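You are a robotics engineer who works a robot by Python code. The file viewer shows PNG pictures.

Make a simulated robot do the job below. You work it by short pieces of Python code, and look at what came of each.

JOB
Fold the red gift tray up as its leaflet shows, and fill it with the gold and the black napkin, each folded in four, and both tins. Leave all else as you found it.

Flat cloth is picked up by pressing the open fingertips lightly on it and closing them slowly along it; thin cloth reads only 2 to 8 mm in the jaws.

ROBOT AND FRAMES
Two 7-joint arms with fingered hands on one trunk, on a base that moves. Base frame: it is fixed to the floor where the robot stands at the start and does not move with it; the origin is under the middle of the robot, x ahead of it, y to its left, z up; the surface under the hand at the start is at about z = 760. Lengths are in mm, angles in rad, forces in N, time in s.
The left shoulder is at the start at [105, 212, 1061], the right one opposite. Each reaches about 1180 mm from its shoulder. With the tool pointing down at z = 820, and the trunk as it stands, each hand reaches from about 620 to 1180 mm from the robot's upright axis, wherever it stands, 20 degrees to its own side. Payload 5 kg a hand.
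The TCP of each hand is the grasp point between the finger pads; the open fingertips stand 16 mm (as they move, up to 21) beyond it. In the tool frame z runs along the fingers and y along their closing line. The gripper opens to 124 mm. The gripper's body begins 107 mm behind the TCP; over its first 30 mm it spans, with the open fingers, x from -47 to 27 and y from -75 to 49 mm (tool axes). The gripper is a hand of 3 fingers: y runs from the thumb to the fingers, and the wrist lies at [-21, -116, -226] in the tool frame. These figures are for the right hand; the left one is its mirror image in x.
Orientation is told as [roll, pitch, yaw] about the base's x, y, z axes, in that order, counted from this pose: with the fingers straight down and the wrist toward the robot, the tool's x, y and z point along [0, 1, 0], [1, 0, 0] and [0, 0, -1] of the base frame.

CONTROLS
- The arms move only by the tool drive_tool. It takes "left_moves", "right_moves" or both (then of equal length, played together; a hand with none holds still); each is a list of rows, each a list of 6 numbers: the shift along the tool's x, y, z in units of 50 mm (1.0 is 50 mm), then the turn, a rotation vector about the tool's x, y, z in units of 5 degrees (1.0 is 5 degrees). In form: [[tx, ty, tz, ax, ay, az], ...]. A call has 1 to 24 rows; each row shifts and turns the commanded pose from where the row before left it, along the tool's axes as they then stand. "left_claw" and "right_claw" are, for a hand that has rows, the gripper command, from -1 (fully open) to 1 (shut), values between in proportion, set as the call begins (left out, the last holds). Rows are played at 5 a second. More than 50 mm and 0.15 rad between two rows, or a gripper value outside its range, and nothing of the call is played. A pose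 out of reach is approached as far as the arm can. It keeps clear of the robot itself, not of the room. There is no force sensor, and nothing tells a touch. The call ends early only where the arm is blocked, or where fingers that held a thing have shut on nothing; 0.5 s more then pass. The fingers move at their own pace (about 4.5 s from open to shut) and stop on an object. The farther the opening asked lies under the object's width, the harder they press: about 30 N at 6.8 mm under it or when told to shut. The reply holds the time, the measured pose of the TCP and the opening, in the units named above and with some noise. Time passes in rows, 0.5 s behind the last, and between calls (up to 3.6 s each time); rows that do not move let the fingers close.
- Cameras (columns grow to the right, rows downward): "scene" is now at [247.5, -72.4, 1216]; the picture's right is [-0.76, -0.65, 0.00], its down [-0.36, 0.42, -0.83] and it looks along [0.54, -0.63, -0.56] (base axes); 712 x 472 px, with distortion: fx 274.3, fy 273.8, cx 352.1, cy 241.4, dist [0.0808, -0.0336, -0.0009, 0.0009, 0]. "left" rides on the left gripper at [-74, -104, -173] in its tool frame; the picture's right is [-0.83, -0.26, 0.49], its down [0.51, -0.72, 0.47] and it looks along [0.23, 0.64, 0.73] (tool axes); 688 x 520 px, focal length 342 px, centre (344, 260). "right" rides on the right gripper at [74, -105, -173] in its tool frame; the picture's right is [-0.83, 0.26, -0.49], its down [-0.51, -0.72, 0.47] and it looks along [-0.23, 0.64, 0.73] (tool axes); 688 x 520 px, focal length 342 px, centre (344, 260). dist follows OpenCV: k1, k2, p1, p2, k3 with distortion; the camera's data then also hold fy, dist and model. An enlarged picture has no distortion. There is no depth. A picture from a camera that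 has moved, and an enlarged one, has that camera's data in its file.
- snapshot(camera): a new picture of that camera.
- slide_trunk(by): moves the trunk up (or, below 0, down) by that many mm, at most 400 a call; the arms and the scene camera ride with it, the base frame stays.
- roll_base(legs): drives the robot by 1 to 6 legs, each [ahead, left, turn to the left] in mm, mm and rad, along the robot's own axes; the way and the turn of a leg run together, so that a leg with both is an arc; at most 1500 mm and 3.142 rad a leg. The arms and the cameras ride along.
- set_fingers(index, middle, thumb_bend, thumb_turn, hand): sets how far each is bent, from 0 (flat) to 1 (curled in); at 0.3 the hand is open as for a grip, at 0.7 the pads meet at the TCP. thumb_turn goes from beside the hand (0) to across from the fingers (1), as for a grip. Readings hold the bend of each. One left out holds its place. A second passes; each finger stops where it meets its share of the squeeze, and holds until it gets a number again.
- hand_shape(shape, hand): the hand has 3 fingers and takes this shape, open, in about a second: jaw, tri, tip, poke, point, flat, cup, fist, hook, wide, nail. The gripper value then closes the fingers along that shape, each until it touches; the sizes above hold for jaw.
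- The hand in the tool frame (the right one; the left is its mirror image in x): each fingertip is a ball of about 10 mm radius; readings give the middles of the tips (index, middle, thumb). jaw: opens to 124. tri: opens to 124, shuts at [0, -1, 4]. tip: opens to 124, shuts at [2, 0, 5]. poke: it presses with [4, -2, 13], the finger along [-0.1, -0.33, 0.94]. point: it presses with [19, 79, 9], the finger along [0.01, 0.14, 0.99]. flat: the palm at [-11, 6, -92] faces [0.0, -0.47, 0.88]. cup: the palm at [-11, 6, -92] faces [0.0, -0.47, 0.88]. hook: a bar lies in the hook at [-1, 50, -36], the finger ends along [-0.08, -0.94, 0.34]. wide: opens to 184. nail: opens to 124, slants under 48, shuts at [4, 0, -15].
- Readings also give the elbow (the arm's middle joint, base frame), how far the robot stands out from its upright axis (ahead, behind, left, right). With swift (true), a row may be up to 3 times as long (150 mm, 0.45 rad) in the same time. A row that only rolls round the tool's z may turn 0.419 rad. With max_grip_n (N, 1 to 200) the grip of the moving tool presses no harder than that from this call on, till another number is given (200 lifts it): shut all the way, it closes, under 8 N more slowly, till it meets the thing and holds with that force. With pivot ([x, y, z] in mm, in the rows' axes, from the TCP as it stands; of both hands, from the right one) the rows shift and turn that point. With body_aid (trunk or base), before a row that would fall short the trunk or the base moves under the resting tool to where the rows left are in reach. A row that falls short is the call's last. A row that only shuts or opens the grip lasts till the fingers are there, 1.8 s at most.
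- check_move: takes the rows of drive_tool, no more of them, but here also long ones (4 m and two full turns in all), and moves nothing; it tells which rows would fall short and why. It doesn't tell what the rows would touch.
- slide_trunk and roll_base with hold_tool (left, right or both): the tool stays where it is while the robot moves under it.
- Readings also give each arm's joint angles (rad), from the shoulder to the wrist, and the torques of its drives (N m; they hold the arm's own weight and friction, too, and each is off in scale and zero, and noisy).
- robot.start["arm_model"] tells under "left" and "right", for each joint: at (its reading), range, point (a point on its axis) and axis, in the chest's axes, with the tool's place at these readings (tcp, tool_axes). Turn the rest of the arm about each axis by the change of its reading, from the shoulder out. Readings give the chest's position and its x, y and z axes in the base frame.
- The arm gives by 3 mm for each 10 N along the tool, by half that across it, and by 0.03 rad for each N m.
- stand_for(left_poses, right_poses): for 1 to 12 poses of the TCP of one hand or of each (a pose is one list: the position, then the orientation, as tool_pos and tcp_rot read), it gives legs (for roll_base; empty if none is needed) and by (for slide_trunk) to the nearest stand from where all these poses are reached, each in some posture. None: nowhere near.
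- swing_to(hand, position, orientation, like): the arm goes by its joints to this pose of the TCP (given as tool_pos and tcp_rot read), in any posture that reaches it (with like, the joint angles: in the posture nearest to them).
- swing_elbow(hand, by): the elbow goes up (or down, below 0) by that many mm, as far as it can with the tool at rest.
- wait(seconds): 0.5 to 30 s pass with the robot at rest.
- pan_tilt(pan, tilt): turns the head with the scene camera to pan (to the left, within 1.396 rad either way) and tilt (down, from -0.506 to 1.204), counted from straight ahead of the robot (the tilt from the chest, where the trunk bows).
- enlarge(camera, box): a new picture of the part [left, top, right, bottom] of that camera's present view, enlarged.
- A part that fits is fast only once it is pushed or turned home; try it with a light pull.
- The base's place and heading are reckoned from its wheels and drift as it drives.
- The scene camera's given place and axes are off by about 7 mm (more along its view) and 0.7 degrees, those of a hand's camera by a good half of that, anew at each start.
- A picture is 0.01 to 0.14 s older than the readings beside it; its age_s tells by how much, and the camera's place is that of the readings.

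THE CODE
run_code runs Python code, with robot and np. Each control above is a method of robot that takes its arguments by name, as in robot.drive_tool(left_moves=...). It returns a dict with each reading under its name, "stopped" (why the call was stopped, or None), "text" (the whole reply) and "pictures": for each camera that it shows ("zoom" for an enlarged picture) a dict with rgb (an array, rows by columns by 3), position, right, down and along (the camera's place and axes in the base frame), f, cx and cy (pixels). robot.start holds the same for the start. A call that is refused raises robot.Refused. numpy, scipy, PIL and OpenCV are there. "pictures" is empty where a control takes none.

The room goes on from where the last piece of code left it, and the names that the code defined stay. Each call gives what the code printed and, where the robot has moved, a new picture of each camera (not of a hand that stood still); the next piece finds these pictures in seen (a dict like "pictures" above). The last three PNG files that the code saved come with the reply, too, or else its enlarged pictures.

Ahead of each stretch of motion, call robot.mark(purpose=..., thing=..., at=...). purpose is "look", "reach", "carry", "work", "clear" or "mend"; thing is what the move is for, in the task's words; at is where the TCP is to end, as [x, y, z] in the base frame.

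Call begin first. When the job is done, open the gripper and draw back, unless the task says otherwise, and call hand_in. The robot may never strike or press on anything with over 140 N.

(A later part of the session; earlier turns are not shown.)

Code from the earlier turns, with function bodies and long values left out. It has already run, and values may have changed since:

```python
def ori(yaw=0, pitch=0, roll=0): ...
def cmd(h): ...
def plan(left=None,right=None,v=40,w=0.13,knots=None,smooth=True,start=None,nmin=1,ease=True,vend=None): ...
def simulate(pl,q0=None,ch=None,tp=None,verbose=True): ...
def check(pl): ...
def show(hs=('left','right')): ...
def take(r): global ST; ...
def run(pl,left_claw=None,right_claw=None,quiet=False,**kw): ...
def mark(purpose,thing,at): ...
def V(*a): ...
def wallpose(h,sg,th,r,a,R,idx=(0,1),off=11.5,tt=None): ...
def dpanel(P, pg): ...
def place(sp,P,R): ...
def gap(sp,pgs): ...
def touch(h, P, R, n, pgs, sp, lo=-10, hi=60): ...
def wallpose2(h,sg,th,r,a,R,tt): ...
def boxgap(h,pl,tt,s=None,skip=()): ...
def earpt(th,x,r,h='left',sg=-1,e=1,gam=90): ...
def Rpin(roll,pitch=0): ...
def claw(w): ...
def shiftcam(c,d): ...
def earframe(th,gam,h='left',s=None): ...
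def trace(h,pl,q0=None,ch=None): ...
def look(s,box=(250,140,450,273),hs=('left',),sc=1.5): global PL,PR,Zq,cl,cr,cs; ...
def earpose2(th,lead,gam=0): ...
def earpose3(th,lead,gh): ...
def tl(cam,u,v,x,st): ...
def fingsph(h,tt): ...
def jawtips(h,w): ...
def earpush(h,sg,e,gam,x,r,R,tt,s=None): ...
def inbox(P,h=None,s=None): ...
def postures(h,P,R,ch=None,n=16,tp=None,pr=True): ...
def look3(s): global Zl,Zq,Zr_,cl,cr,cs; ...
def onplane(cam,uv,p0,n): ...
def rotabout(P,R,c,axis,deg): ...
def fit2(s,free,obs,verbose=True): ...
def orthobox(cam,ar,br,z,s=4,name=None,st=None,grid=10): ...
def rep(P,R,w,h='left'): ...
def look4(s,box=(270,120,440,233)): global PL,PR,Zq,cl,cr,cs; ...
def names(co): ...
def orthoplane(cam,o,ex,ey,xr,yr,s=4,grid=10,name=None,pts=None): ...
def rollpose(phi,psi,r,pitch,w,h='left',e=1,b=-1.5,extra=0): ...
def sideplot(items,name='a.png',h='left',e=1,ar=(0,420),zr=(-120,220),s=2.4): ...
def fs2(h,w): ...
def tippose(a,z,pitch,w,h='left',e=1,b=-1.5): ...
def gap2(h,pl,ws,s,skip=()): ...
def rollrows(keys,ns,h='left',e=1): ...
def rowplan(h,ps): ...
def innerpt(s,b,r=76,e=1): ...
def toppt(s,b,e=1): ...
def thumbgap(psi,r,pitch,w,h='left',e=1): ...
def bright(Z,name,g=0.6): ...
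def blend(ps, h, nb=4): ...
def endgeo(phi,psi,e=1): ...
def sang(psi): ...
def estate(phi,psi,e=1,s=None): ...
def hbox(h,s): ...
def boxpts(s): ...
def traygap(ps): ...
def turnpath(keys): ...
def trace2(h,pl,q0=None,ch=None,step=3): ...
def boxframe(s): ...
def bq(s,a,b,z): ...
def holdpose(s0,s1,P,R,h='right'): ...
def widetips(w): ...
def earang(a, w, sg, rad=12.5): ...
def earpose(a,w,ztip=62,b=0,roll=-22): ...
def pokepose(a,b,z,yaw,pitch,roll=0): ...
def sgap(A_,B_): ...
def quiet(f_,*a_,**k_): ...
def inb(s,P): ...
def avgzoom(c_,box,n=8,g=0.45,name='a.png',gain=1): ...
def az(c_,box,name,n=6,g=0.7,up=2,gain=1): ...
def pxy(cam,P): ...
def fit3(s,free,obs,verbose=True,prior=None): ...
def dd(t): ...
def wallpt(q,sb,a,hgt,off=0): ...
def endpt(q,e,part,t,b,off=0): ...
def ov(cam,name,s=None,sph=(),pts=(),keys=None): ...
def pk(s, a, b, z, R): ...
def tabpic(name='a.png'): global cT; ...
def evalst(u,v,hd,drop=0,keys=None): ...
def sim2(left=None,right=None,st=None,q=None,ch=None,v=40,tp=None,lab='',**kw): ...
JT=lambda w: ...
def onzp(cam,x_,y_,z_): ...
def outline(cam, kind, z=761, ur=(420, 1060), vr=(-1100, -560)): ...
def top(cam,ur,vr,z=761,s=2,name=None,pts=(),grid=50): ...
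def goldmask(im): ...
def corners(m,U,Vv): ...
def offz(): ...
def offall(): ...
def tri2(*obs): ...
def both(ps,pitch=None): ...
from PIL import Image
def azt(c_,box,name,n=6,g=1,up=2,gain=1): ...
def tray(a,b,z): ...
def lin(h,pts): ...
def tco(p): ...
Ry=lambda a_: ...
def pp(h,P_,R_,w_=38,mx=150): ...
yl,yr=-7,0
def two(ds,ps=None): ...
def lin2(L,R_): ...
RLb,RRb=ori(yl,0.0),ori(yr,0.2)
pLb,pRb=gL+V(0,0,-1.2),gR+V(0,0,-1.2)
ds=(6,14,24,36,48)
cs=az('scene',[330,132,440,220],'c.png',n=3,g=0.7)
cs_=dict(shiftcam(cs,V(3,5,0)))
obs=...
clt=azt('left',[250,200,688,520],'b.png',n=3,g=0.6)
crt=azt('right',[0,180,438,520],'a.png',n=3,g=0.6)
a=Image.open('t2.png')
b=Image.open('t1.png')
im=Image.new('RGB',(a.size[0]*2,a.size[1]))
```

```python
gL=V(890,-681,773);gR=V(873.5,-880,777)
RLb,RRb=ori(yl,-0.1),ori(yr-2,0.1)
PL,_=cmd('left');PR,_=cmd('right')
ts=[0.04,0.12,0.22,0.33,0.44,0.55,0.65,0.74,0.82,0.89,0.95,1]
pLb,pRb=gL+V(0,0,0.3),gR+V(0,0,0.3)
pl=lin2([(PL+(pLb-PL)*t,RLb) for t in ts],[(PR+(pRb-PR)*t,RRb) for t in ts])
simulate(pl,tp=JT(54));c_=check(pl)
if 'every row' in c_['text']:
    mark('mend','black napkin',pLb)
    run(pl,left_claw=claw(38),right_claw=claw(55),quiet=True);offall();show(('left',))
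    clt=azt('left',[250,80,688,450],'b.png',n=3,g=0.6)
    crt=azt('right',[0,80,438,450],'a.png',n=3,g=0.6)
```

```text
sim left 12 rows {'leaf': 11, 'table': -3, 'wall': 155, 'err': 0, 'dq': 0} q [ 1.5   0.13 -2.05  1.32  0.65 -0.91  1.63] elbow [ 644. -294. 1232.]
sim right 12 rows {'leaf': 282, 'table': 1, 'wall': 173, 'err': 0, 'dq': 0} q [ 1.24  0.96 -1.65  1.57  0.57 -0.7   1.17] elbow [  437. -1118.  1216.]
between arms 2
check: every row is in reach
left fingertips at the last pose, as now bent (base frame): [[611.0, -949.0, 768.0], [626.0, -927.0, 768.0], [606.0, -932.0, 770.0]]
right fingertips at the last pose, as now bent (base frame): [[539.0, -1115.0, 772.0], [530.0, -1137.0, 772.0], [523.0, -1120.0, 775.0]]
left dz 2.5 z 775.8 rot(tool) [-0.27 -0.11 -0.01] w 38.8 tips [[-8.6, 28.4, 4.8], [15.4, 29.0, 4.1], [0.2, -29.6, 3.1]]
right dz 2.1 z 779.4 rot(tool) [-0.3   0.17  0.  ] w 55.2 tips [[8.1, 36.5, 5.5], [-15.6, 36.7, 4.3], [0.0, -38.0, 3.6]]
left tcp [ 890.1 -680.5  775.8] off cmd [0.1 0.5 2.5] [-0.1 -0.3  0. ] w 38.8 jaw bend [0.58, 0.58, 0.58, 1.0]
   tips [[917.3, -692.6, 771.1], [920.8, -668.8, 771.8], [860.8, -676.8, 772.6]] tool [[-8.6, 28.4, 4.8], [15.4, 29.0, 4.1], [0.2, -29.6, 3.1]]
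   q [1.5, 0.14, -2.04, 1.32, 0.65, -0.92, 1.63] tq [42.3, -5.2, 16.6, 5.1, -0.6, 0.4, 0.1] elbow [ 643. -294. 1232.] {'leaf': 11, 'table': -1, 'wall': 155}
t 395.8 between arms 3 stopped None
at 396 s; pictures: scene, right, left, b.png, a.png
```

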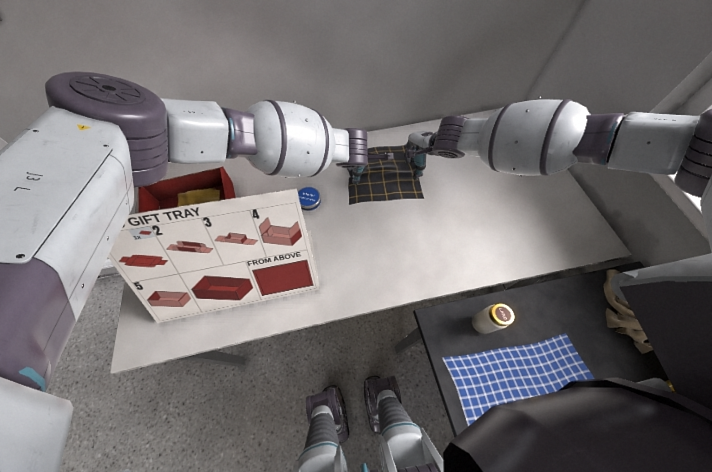

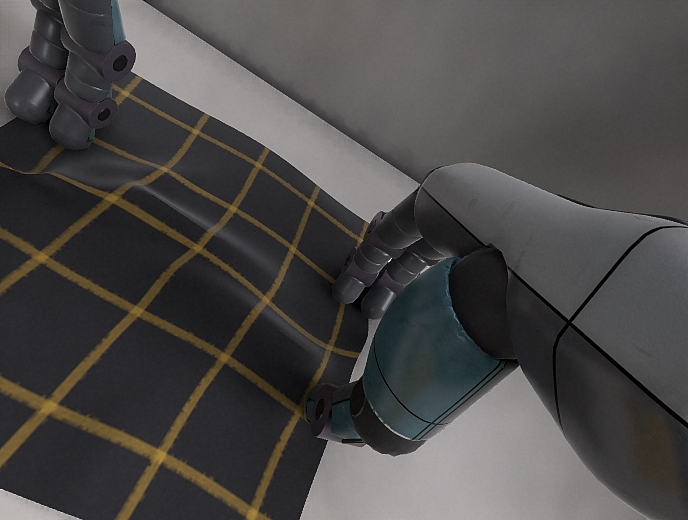

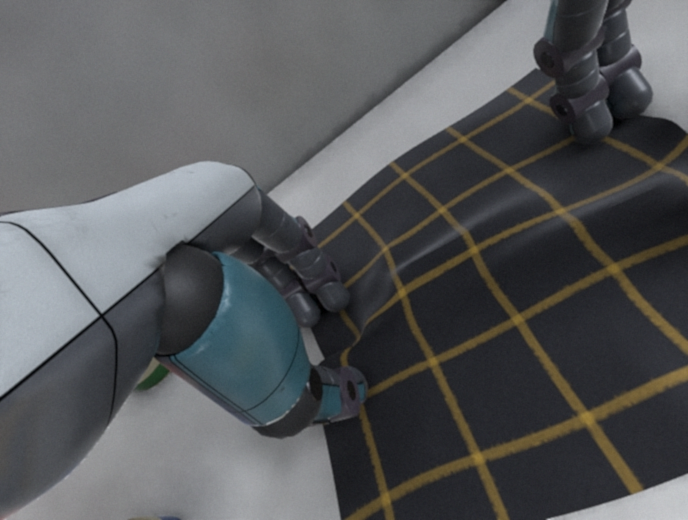

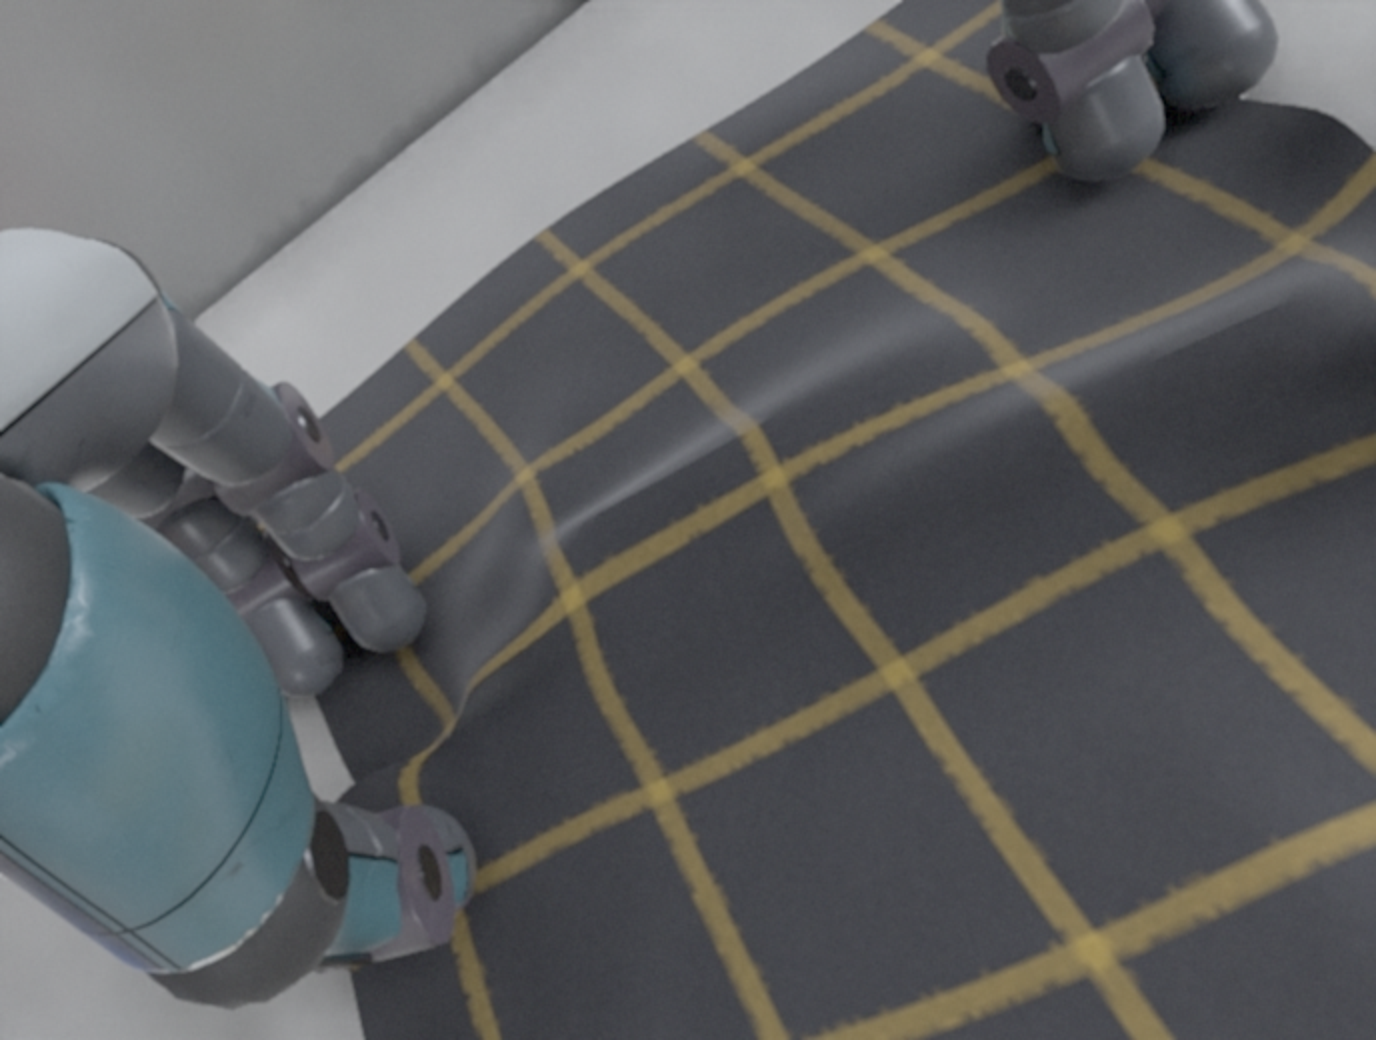

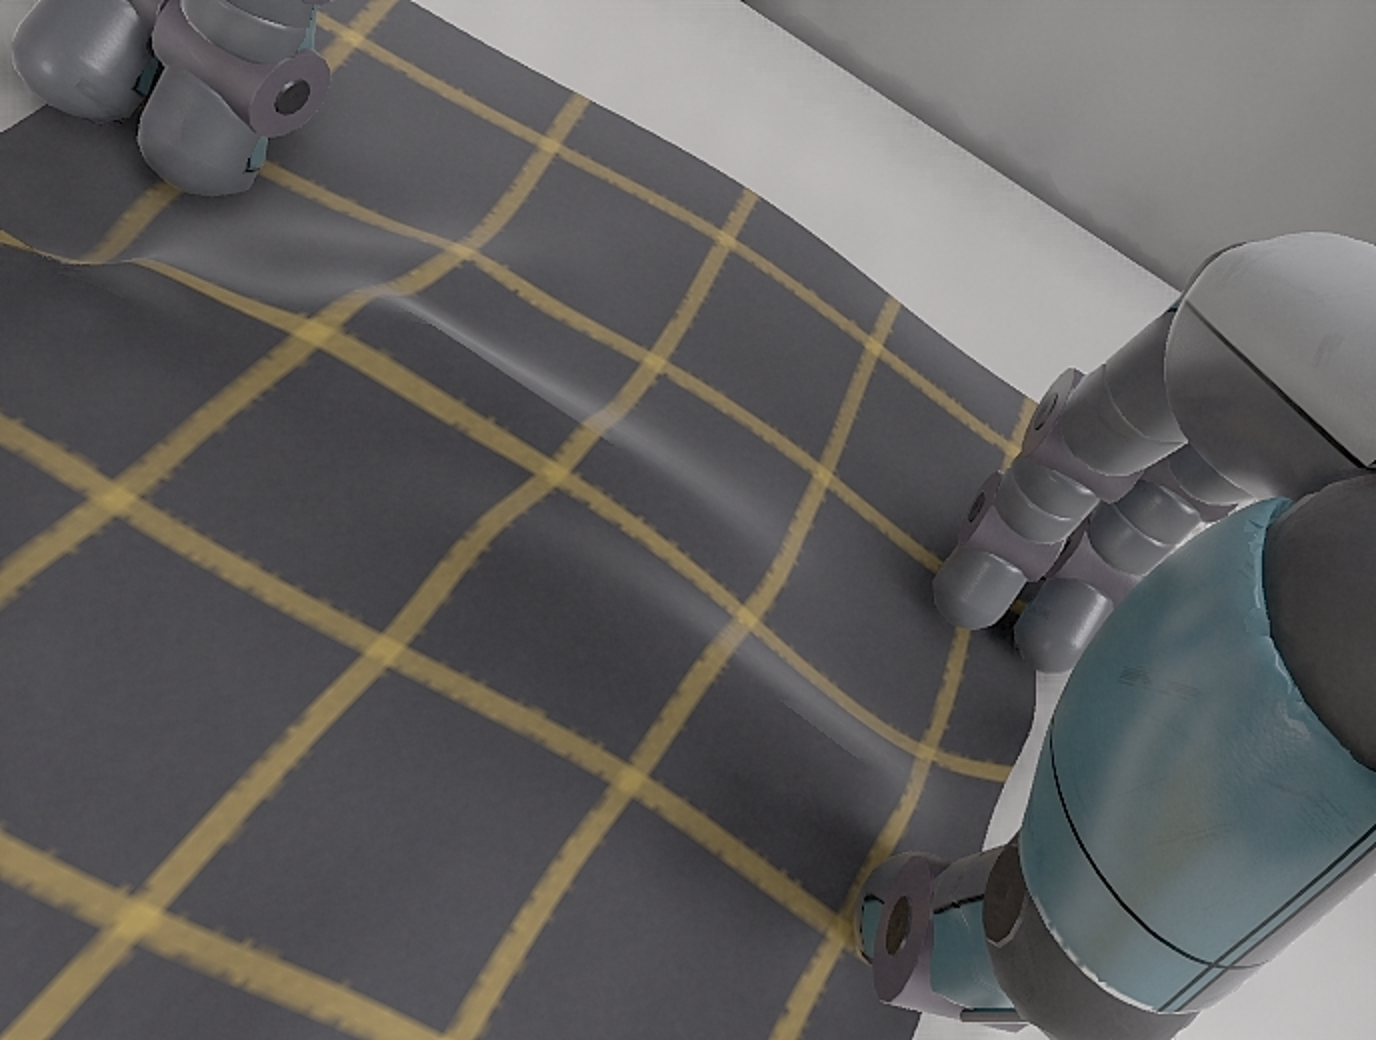

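```python
RLb,RRb=ori(yl,0.3),ori(yr-2,0.5)
pLb,pRb=gL+V(0,0,-0.2),gR+V(0,0,-0.2)
mark('mend','black napkin',pLb)
run(lin2([(pLb,RLb)]*7,[(pRb,RRb)]*7),left_claw=claw(12),right_claw=claw(14),max_grip_n=20,quiet=True);offall()
clt=azt('left',[250,80,688,450],'b.png',n=3,g=0.6)
crt=azt('right',[0,80,438,450],'a.png',n=3,g=0.6)
cs=az('scene',[330,132,440,220],'c.png',n=3,g=0.7)
```

```text
left dz 2.5 z 775.3 rot(tool) [ 0.01 -0.17 -0.07] w 8.0 tips [[-7.9, 10.8, 3.5], [16.0, 14.8, 4.5], [-0.5, -12.3, 3.1]]
right dz 1.6 z 778.4 rot(tool) [-0.07  0.17  0.  ] w 7.6 tips [[8.2, 8.5, 3.6], [-14.7, 12.0, 4.3], [-0.4, -11.7, 2.2]]
at 398 s; pictures: scene, right, left, b.png, a.png, c.png
```

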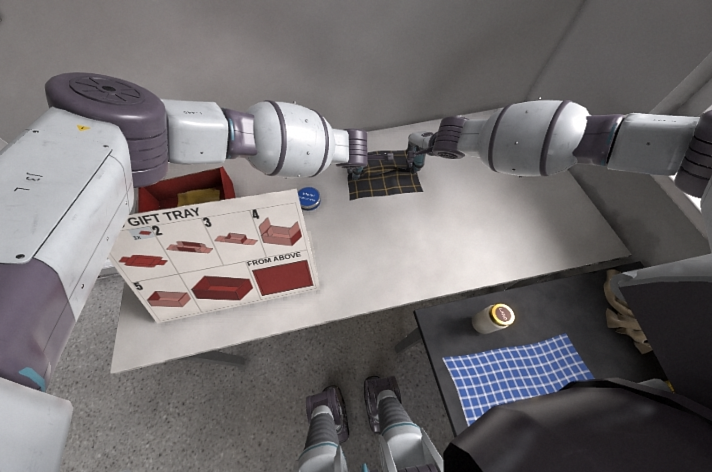

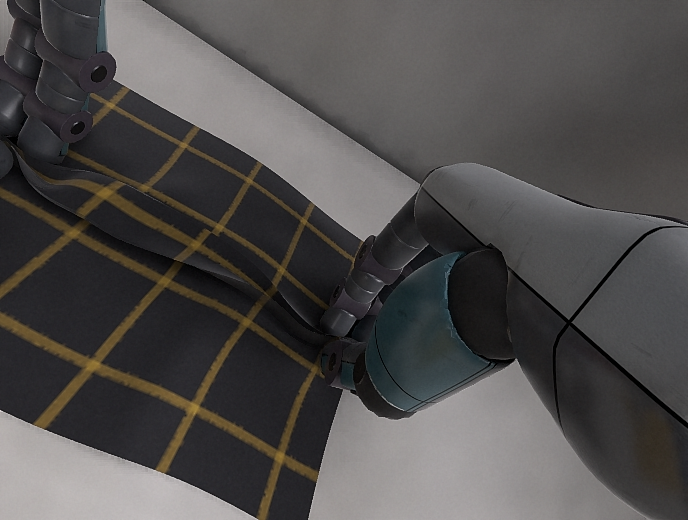

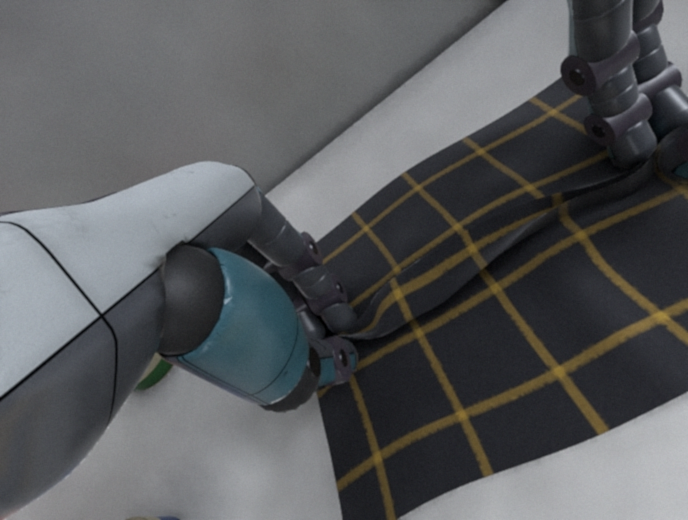

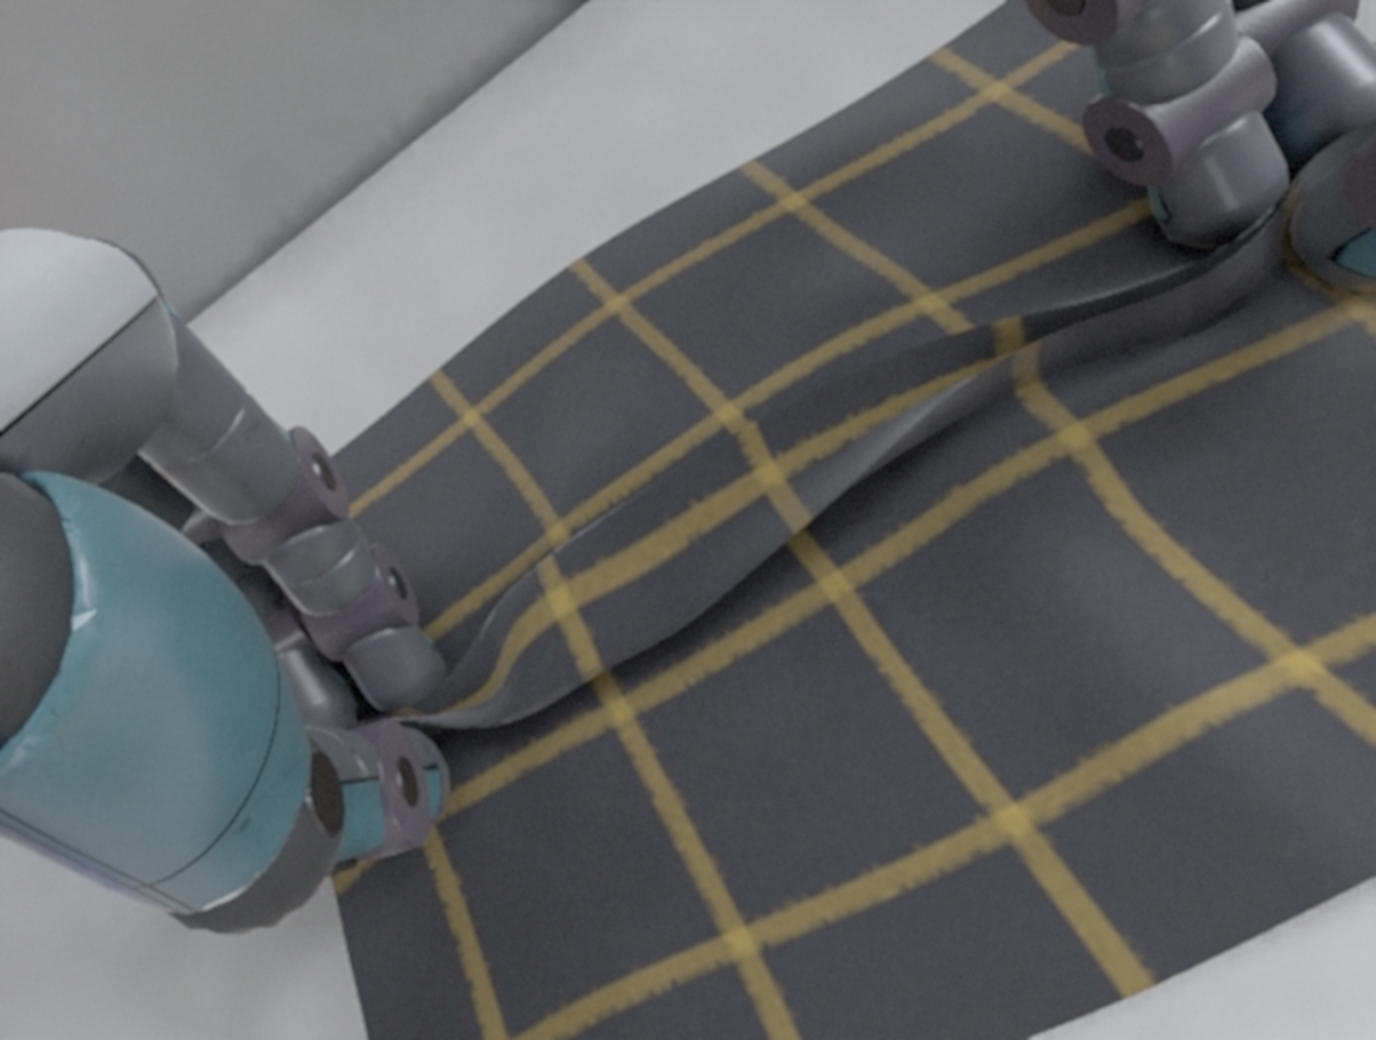

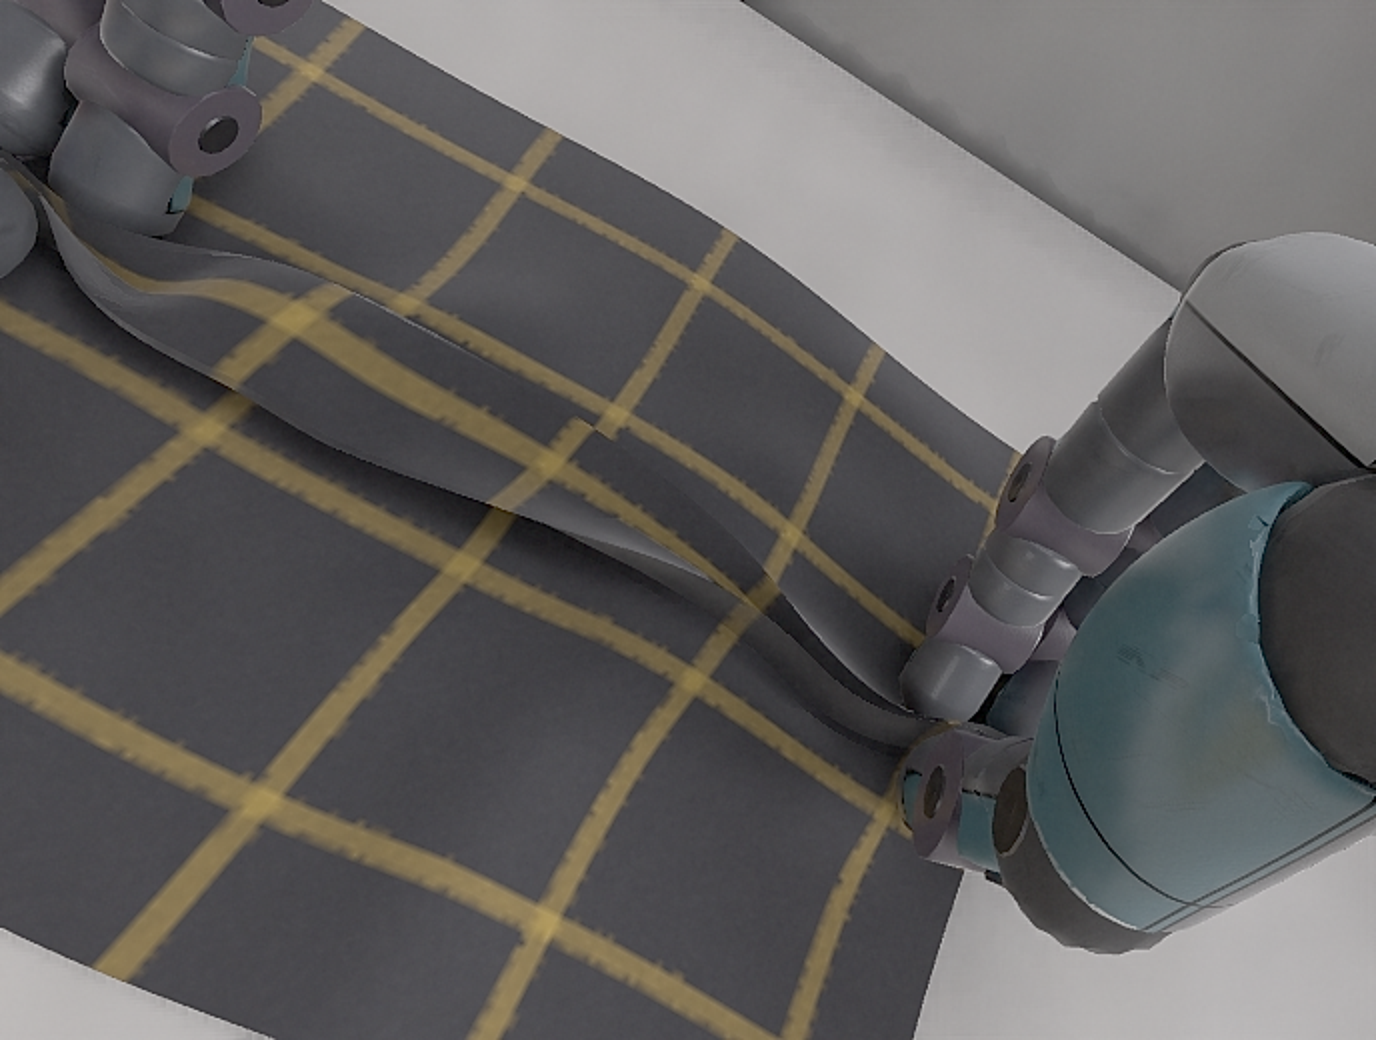

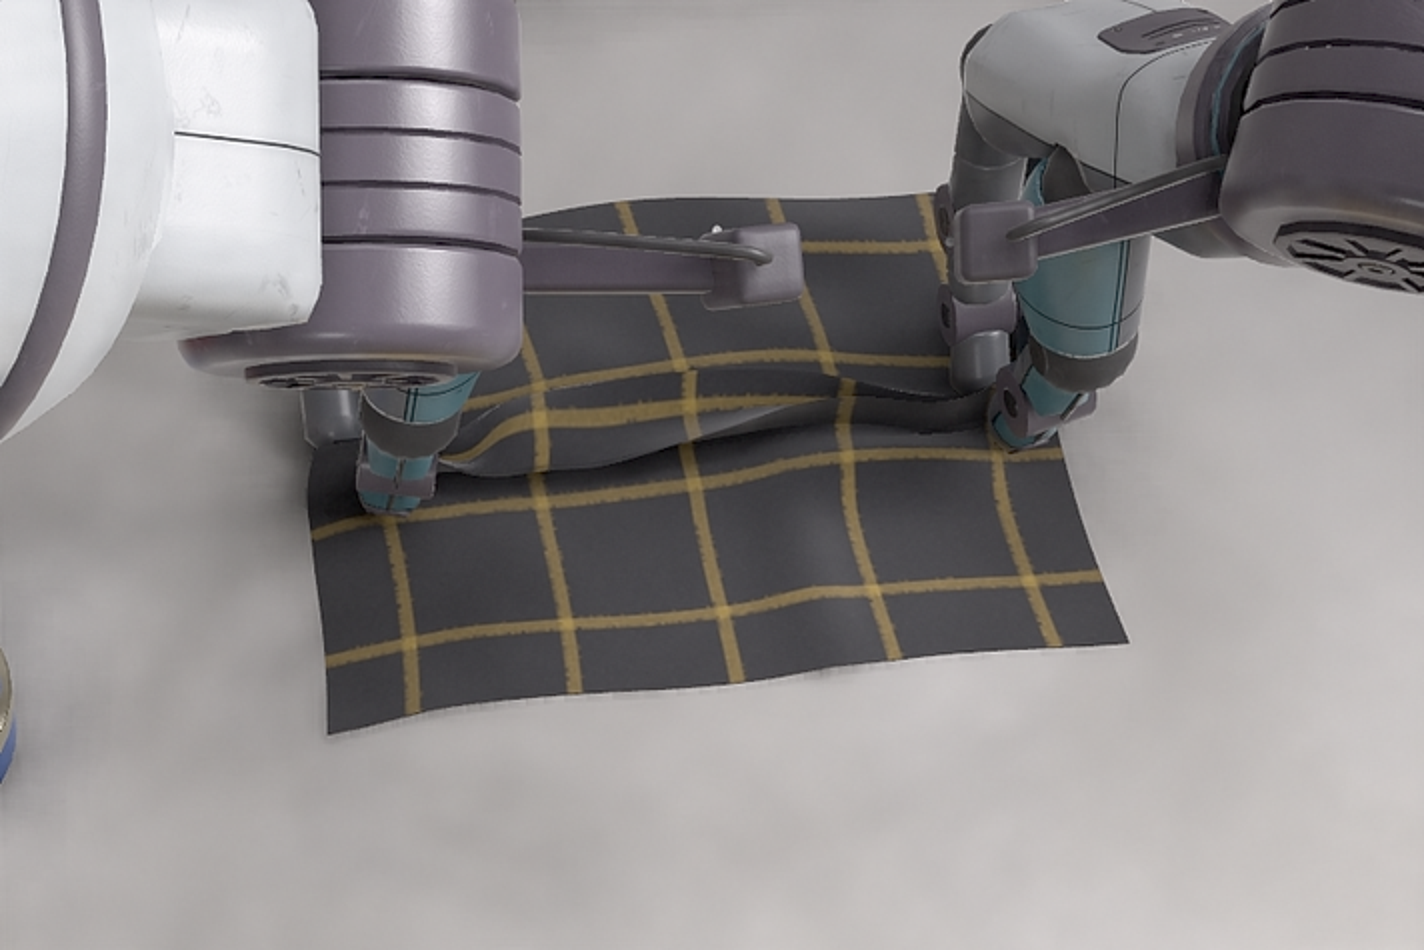

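```python
take(robot.drive_tool(left_moves=[[0]*6],right_moves=[[0]*6],left_claw=1,right_claw=1,max_grip_n=7));offall()
ds=(4,10,18,28,40,50)
mark('work','black napkin',pLb+V(0,0,135))
run(lin2([(pLb+V(0,0,d),RLb) for d in ds],[(pRb+V(0,0,d),RRb) for d in ds]),quiet=True);offall()
clt=azt('left',[250,80,688,450],'b.png',n=3,g=0.6)
crt=azt('right',[0,80,438,450],'a.png',n=3,g=0.6)
cs=az('scene',[330,132,440,220],'c.png',n=3,g=0.7)
```

```text
left dz 1.8 z 774.6 rot(tool) [ 0.07 -0.17 -0.07] w 7.4 tips [[-8.3, 9.0, 4.1], [16.4, 11.0, 3.7], [0.2, -10.4, 1.7]]
right dz 1.7 z 778.5 rot(tool) [-0.02  0.17  0.  ] w 5.2 tips [[8.2, 8.5, 3.6], [-15.2, 8.1, 4.2], [-0.4, -11.3, 2.9]]
left dz 0.6 z 823.4 rot(tool) [ 0.07 -0.11 -0.07] w 6.0 tips [[-8.1, 10.9, 3.7], [16.4, 11.0, 3.7], [-0.4, -10.2, 2.4]]
right dz -0.6 z 826.2 rot(tool) [-0.02  0.17  0.  ] w 1.2 tips [[9.3, 7.4, 4.8], [-14.5, 6.8, 4.1], [-0.2, -9.7, 2.5]]
at 401 s; pictures: scene, right, left, b.png, a.png, c.png
```

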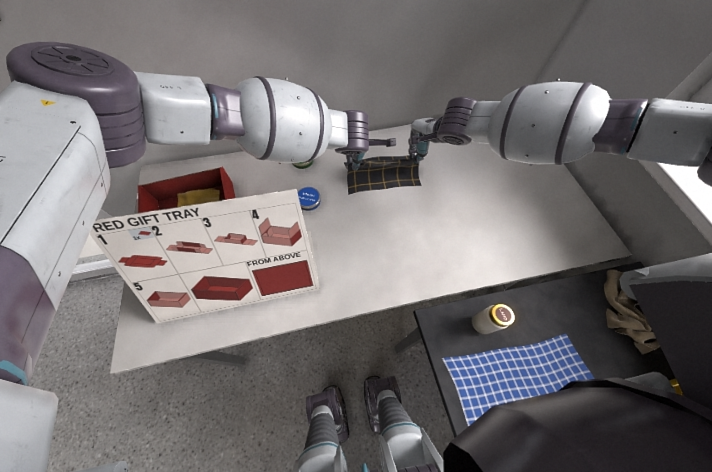

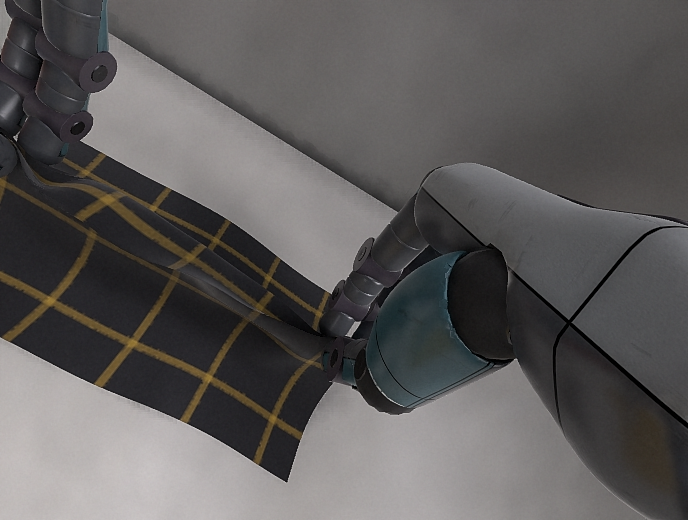

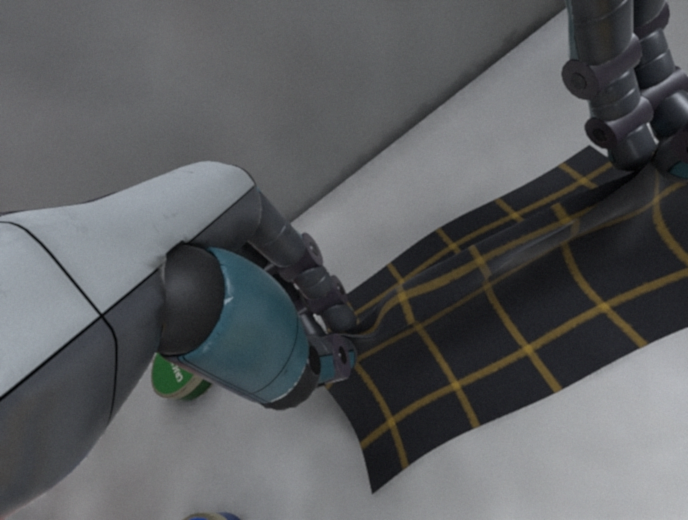

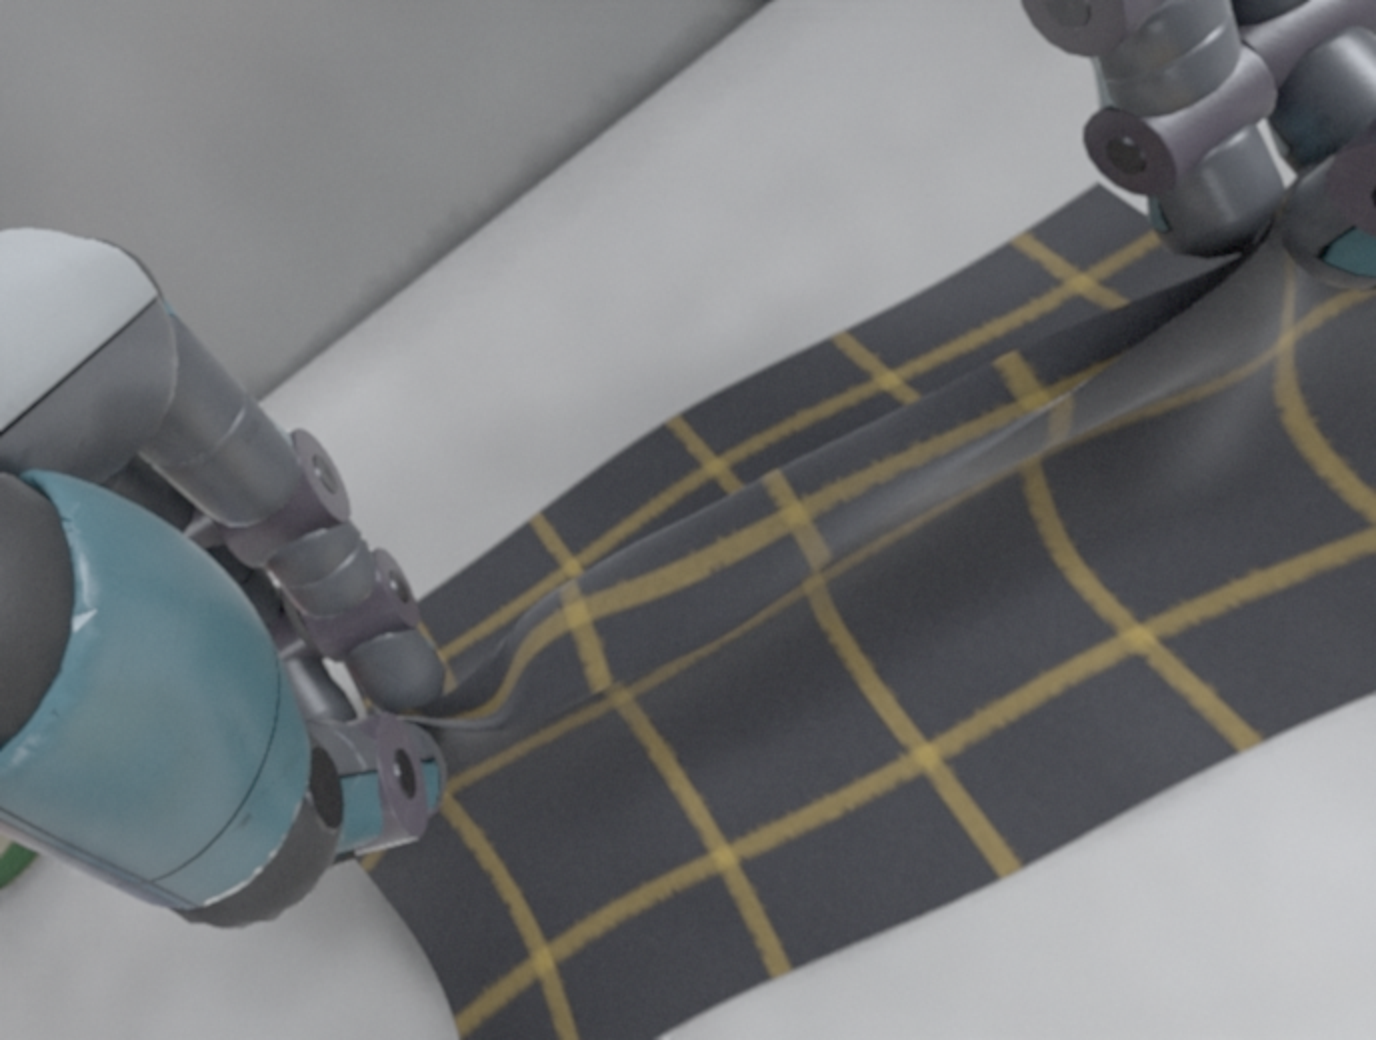

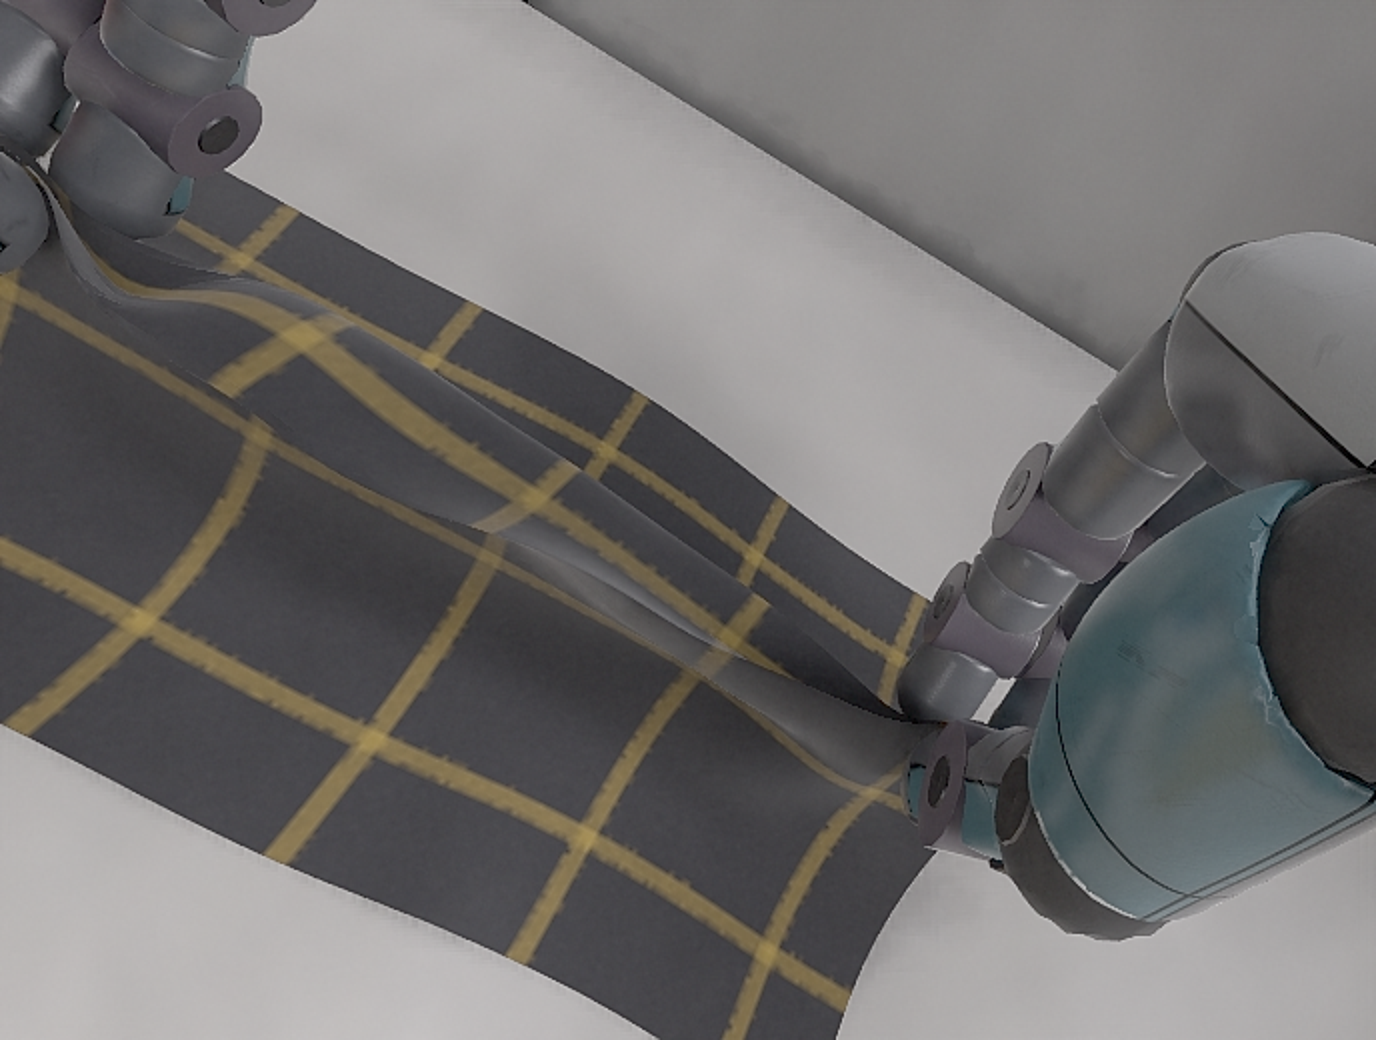

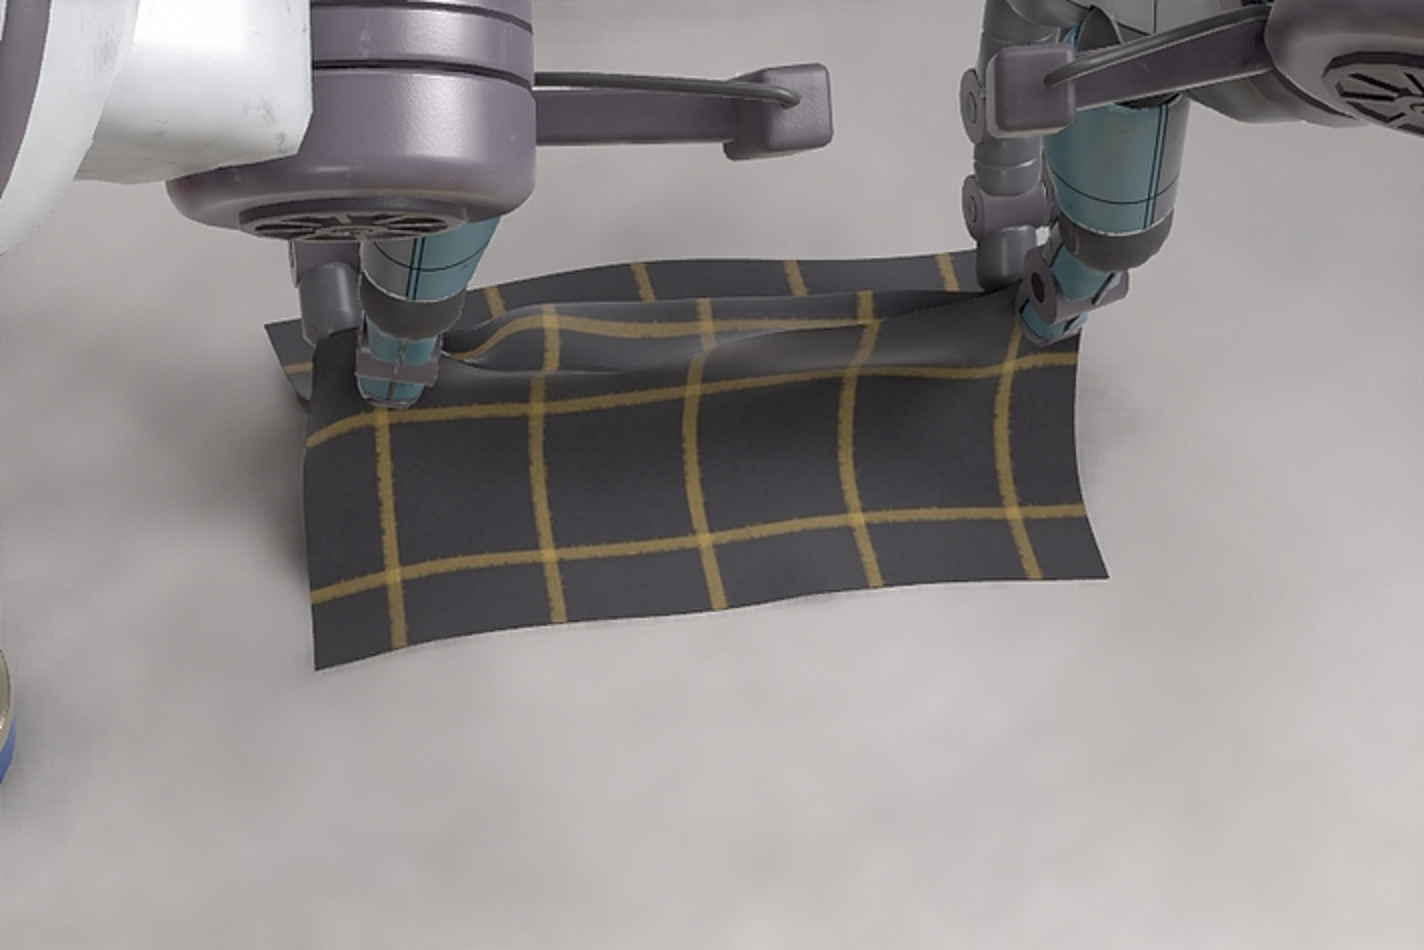

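```python
def two(ds,ps=None,sep=0):
    ps=ps or [0]*len(ds)
    return dict(left=[(pLb+d+V(0,sep,0),ori(yl,0.3+p)) for d,p in zip(ds,ps)],right=[(pRb+d-V(0,sep,0),ori(yr-2,0.5+p)) for d,p in zip(ds,ps)])
pl=plan(**two([V(0,0,85),V(-18,-3,114),V(-65,-12,126)],sep=1),v=18)
simulate(pl,tp=JT(0));c_=check(pl)
if 'every row' in c_['text']:
    run(pl,quiet=True);offall();show(('left',))
    clt=azt('left',[250,80,688,450],'b.png',n=3,g=0.6)
    crt=azt('right',[0,80,438,450],'a.png',n=3,g=0.6)
    cs=az('scene',[330,122,450,215],'c.png',n=3,g=0.7)
```

```text
sim left 9 rows {'leaf': 48, 'table': 48, 'wall': 156, 'err': 0, 'dq': 0} q [ 1.66  0.21 -2.    1.67  0.72 -1.13  1.71] elbow [ 655. -260. 1313.]
sim right 9 rows {'leaf': 284, 'table': 49, 'wall': 174, 'err': 0, 'dq': 0} q [ 1.35  1.18 -1.61  1.91  0.65 -0.85  1.13] elbow [  369. -1174.  1281.]
between arms 2
check: every row is in reach
left fingertips at the last pose, as now bent (base frame): [[554.0, -939.0, 895.0], [565.0, -918.0, 895.0], [539.0, -923.0, 897.0]]
right fingertips at the last pose, as now bent (base frame): [[475.0, -1107.0, 898.0], [466.0, -1128.0, 899.0], [456.0, -1108.0, 900.0]]
left dz 0.3 z 899.1 rot(tool) [ 0.07 -0.17 -0.07] w 6.0 tips [[-8.1, 10.9, 3.7], [16.4, 11.0, 3.7], [-0.4, -10.2, 2.4]]
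right dz 0.2 z 903.0 rot(tool) [-0.02  0.17  0.12] w 1.4 tips [[7.9, 7.6, 4.6], [-14.5, 6.8, 4.1], [-0.2, -9.7, 2.5]]
left tcp [ 825.4 -691.9  899.1] off cmd [0.4 0.1 0.3] [-0.2  0.1  0.1] w 6.0 jaw bend [0.7, 0.7, 0.68, 1.0]
   tips [[835.3, -701.3, 895.5], [838.3, -677.0, 895.4], [815.2, -691.1, 896.7]] tool [[-8.1, 10.9, 3.7], [16.4, 11.0, 3.7], [-0.4, -10.2, 2.4]]
   q [1.66, 0.21, -1.99, 1.67, 0.72, -1.13, 1.71] tq [45.4, -4.0, 21.5, 4.4, -1.5, 0.1, 0.1] elbow [ 656. -258. 1311.] {'leaf': 98, 'table': 124, 'wall': 221}
t 404.0 between arms 5 stopped None
at 404 s; pictures: scene, right, left, b.png, a.png, c.png
```

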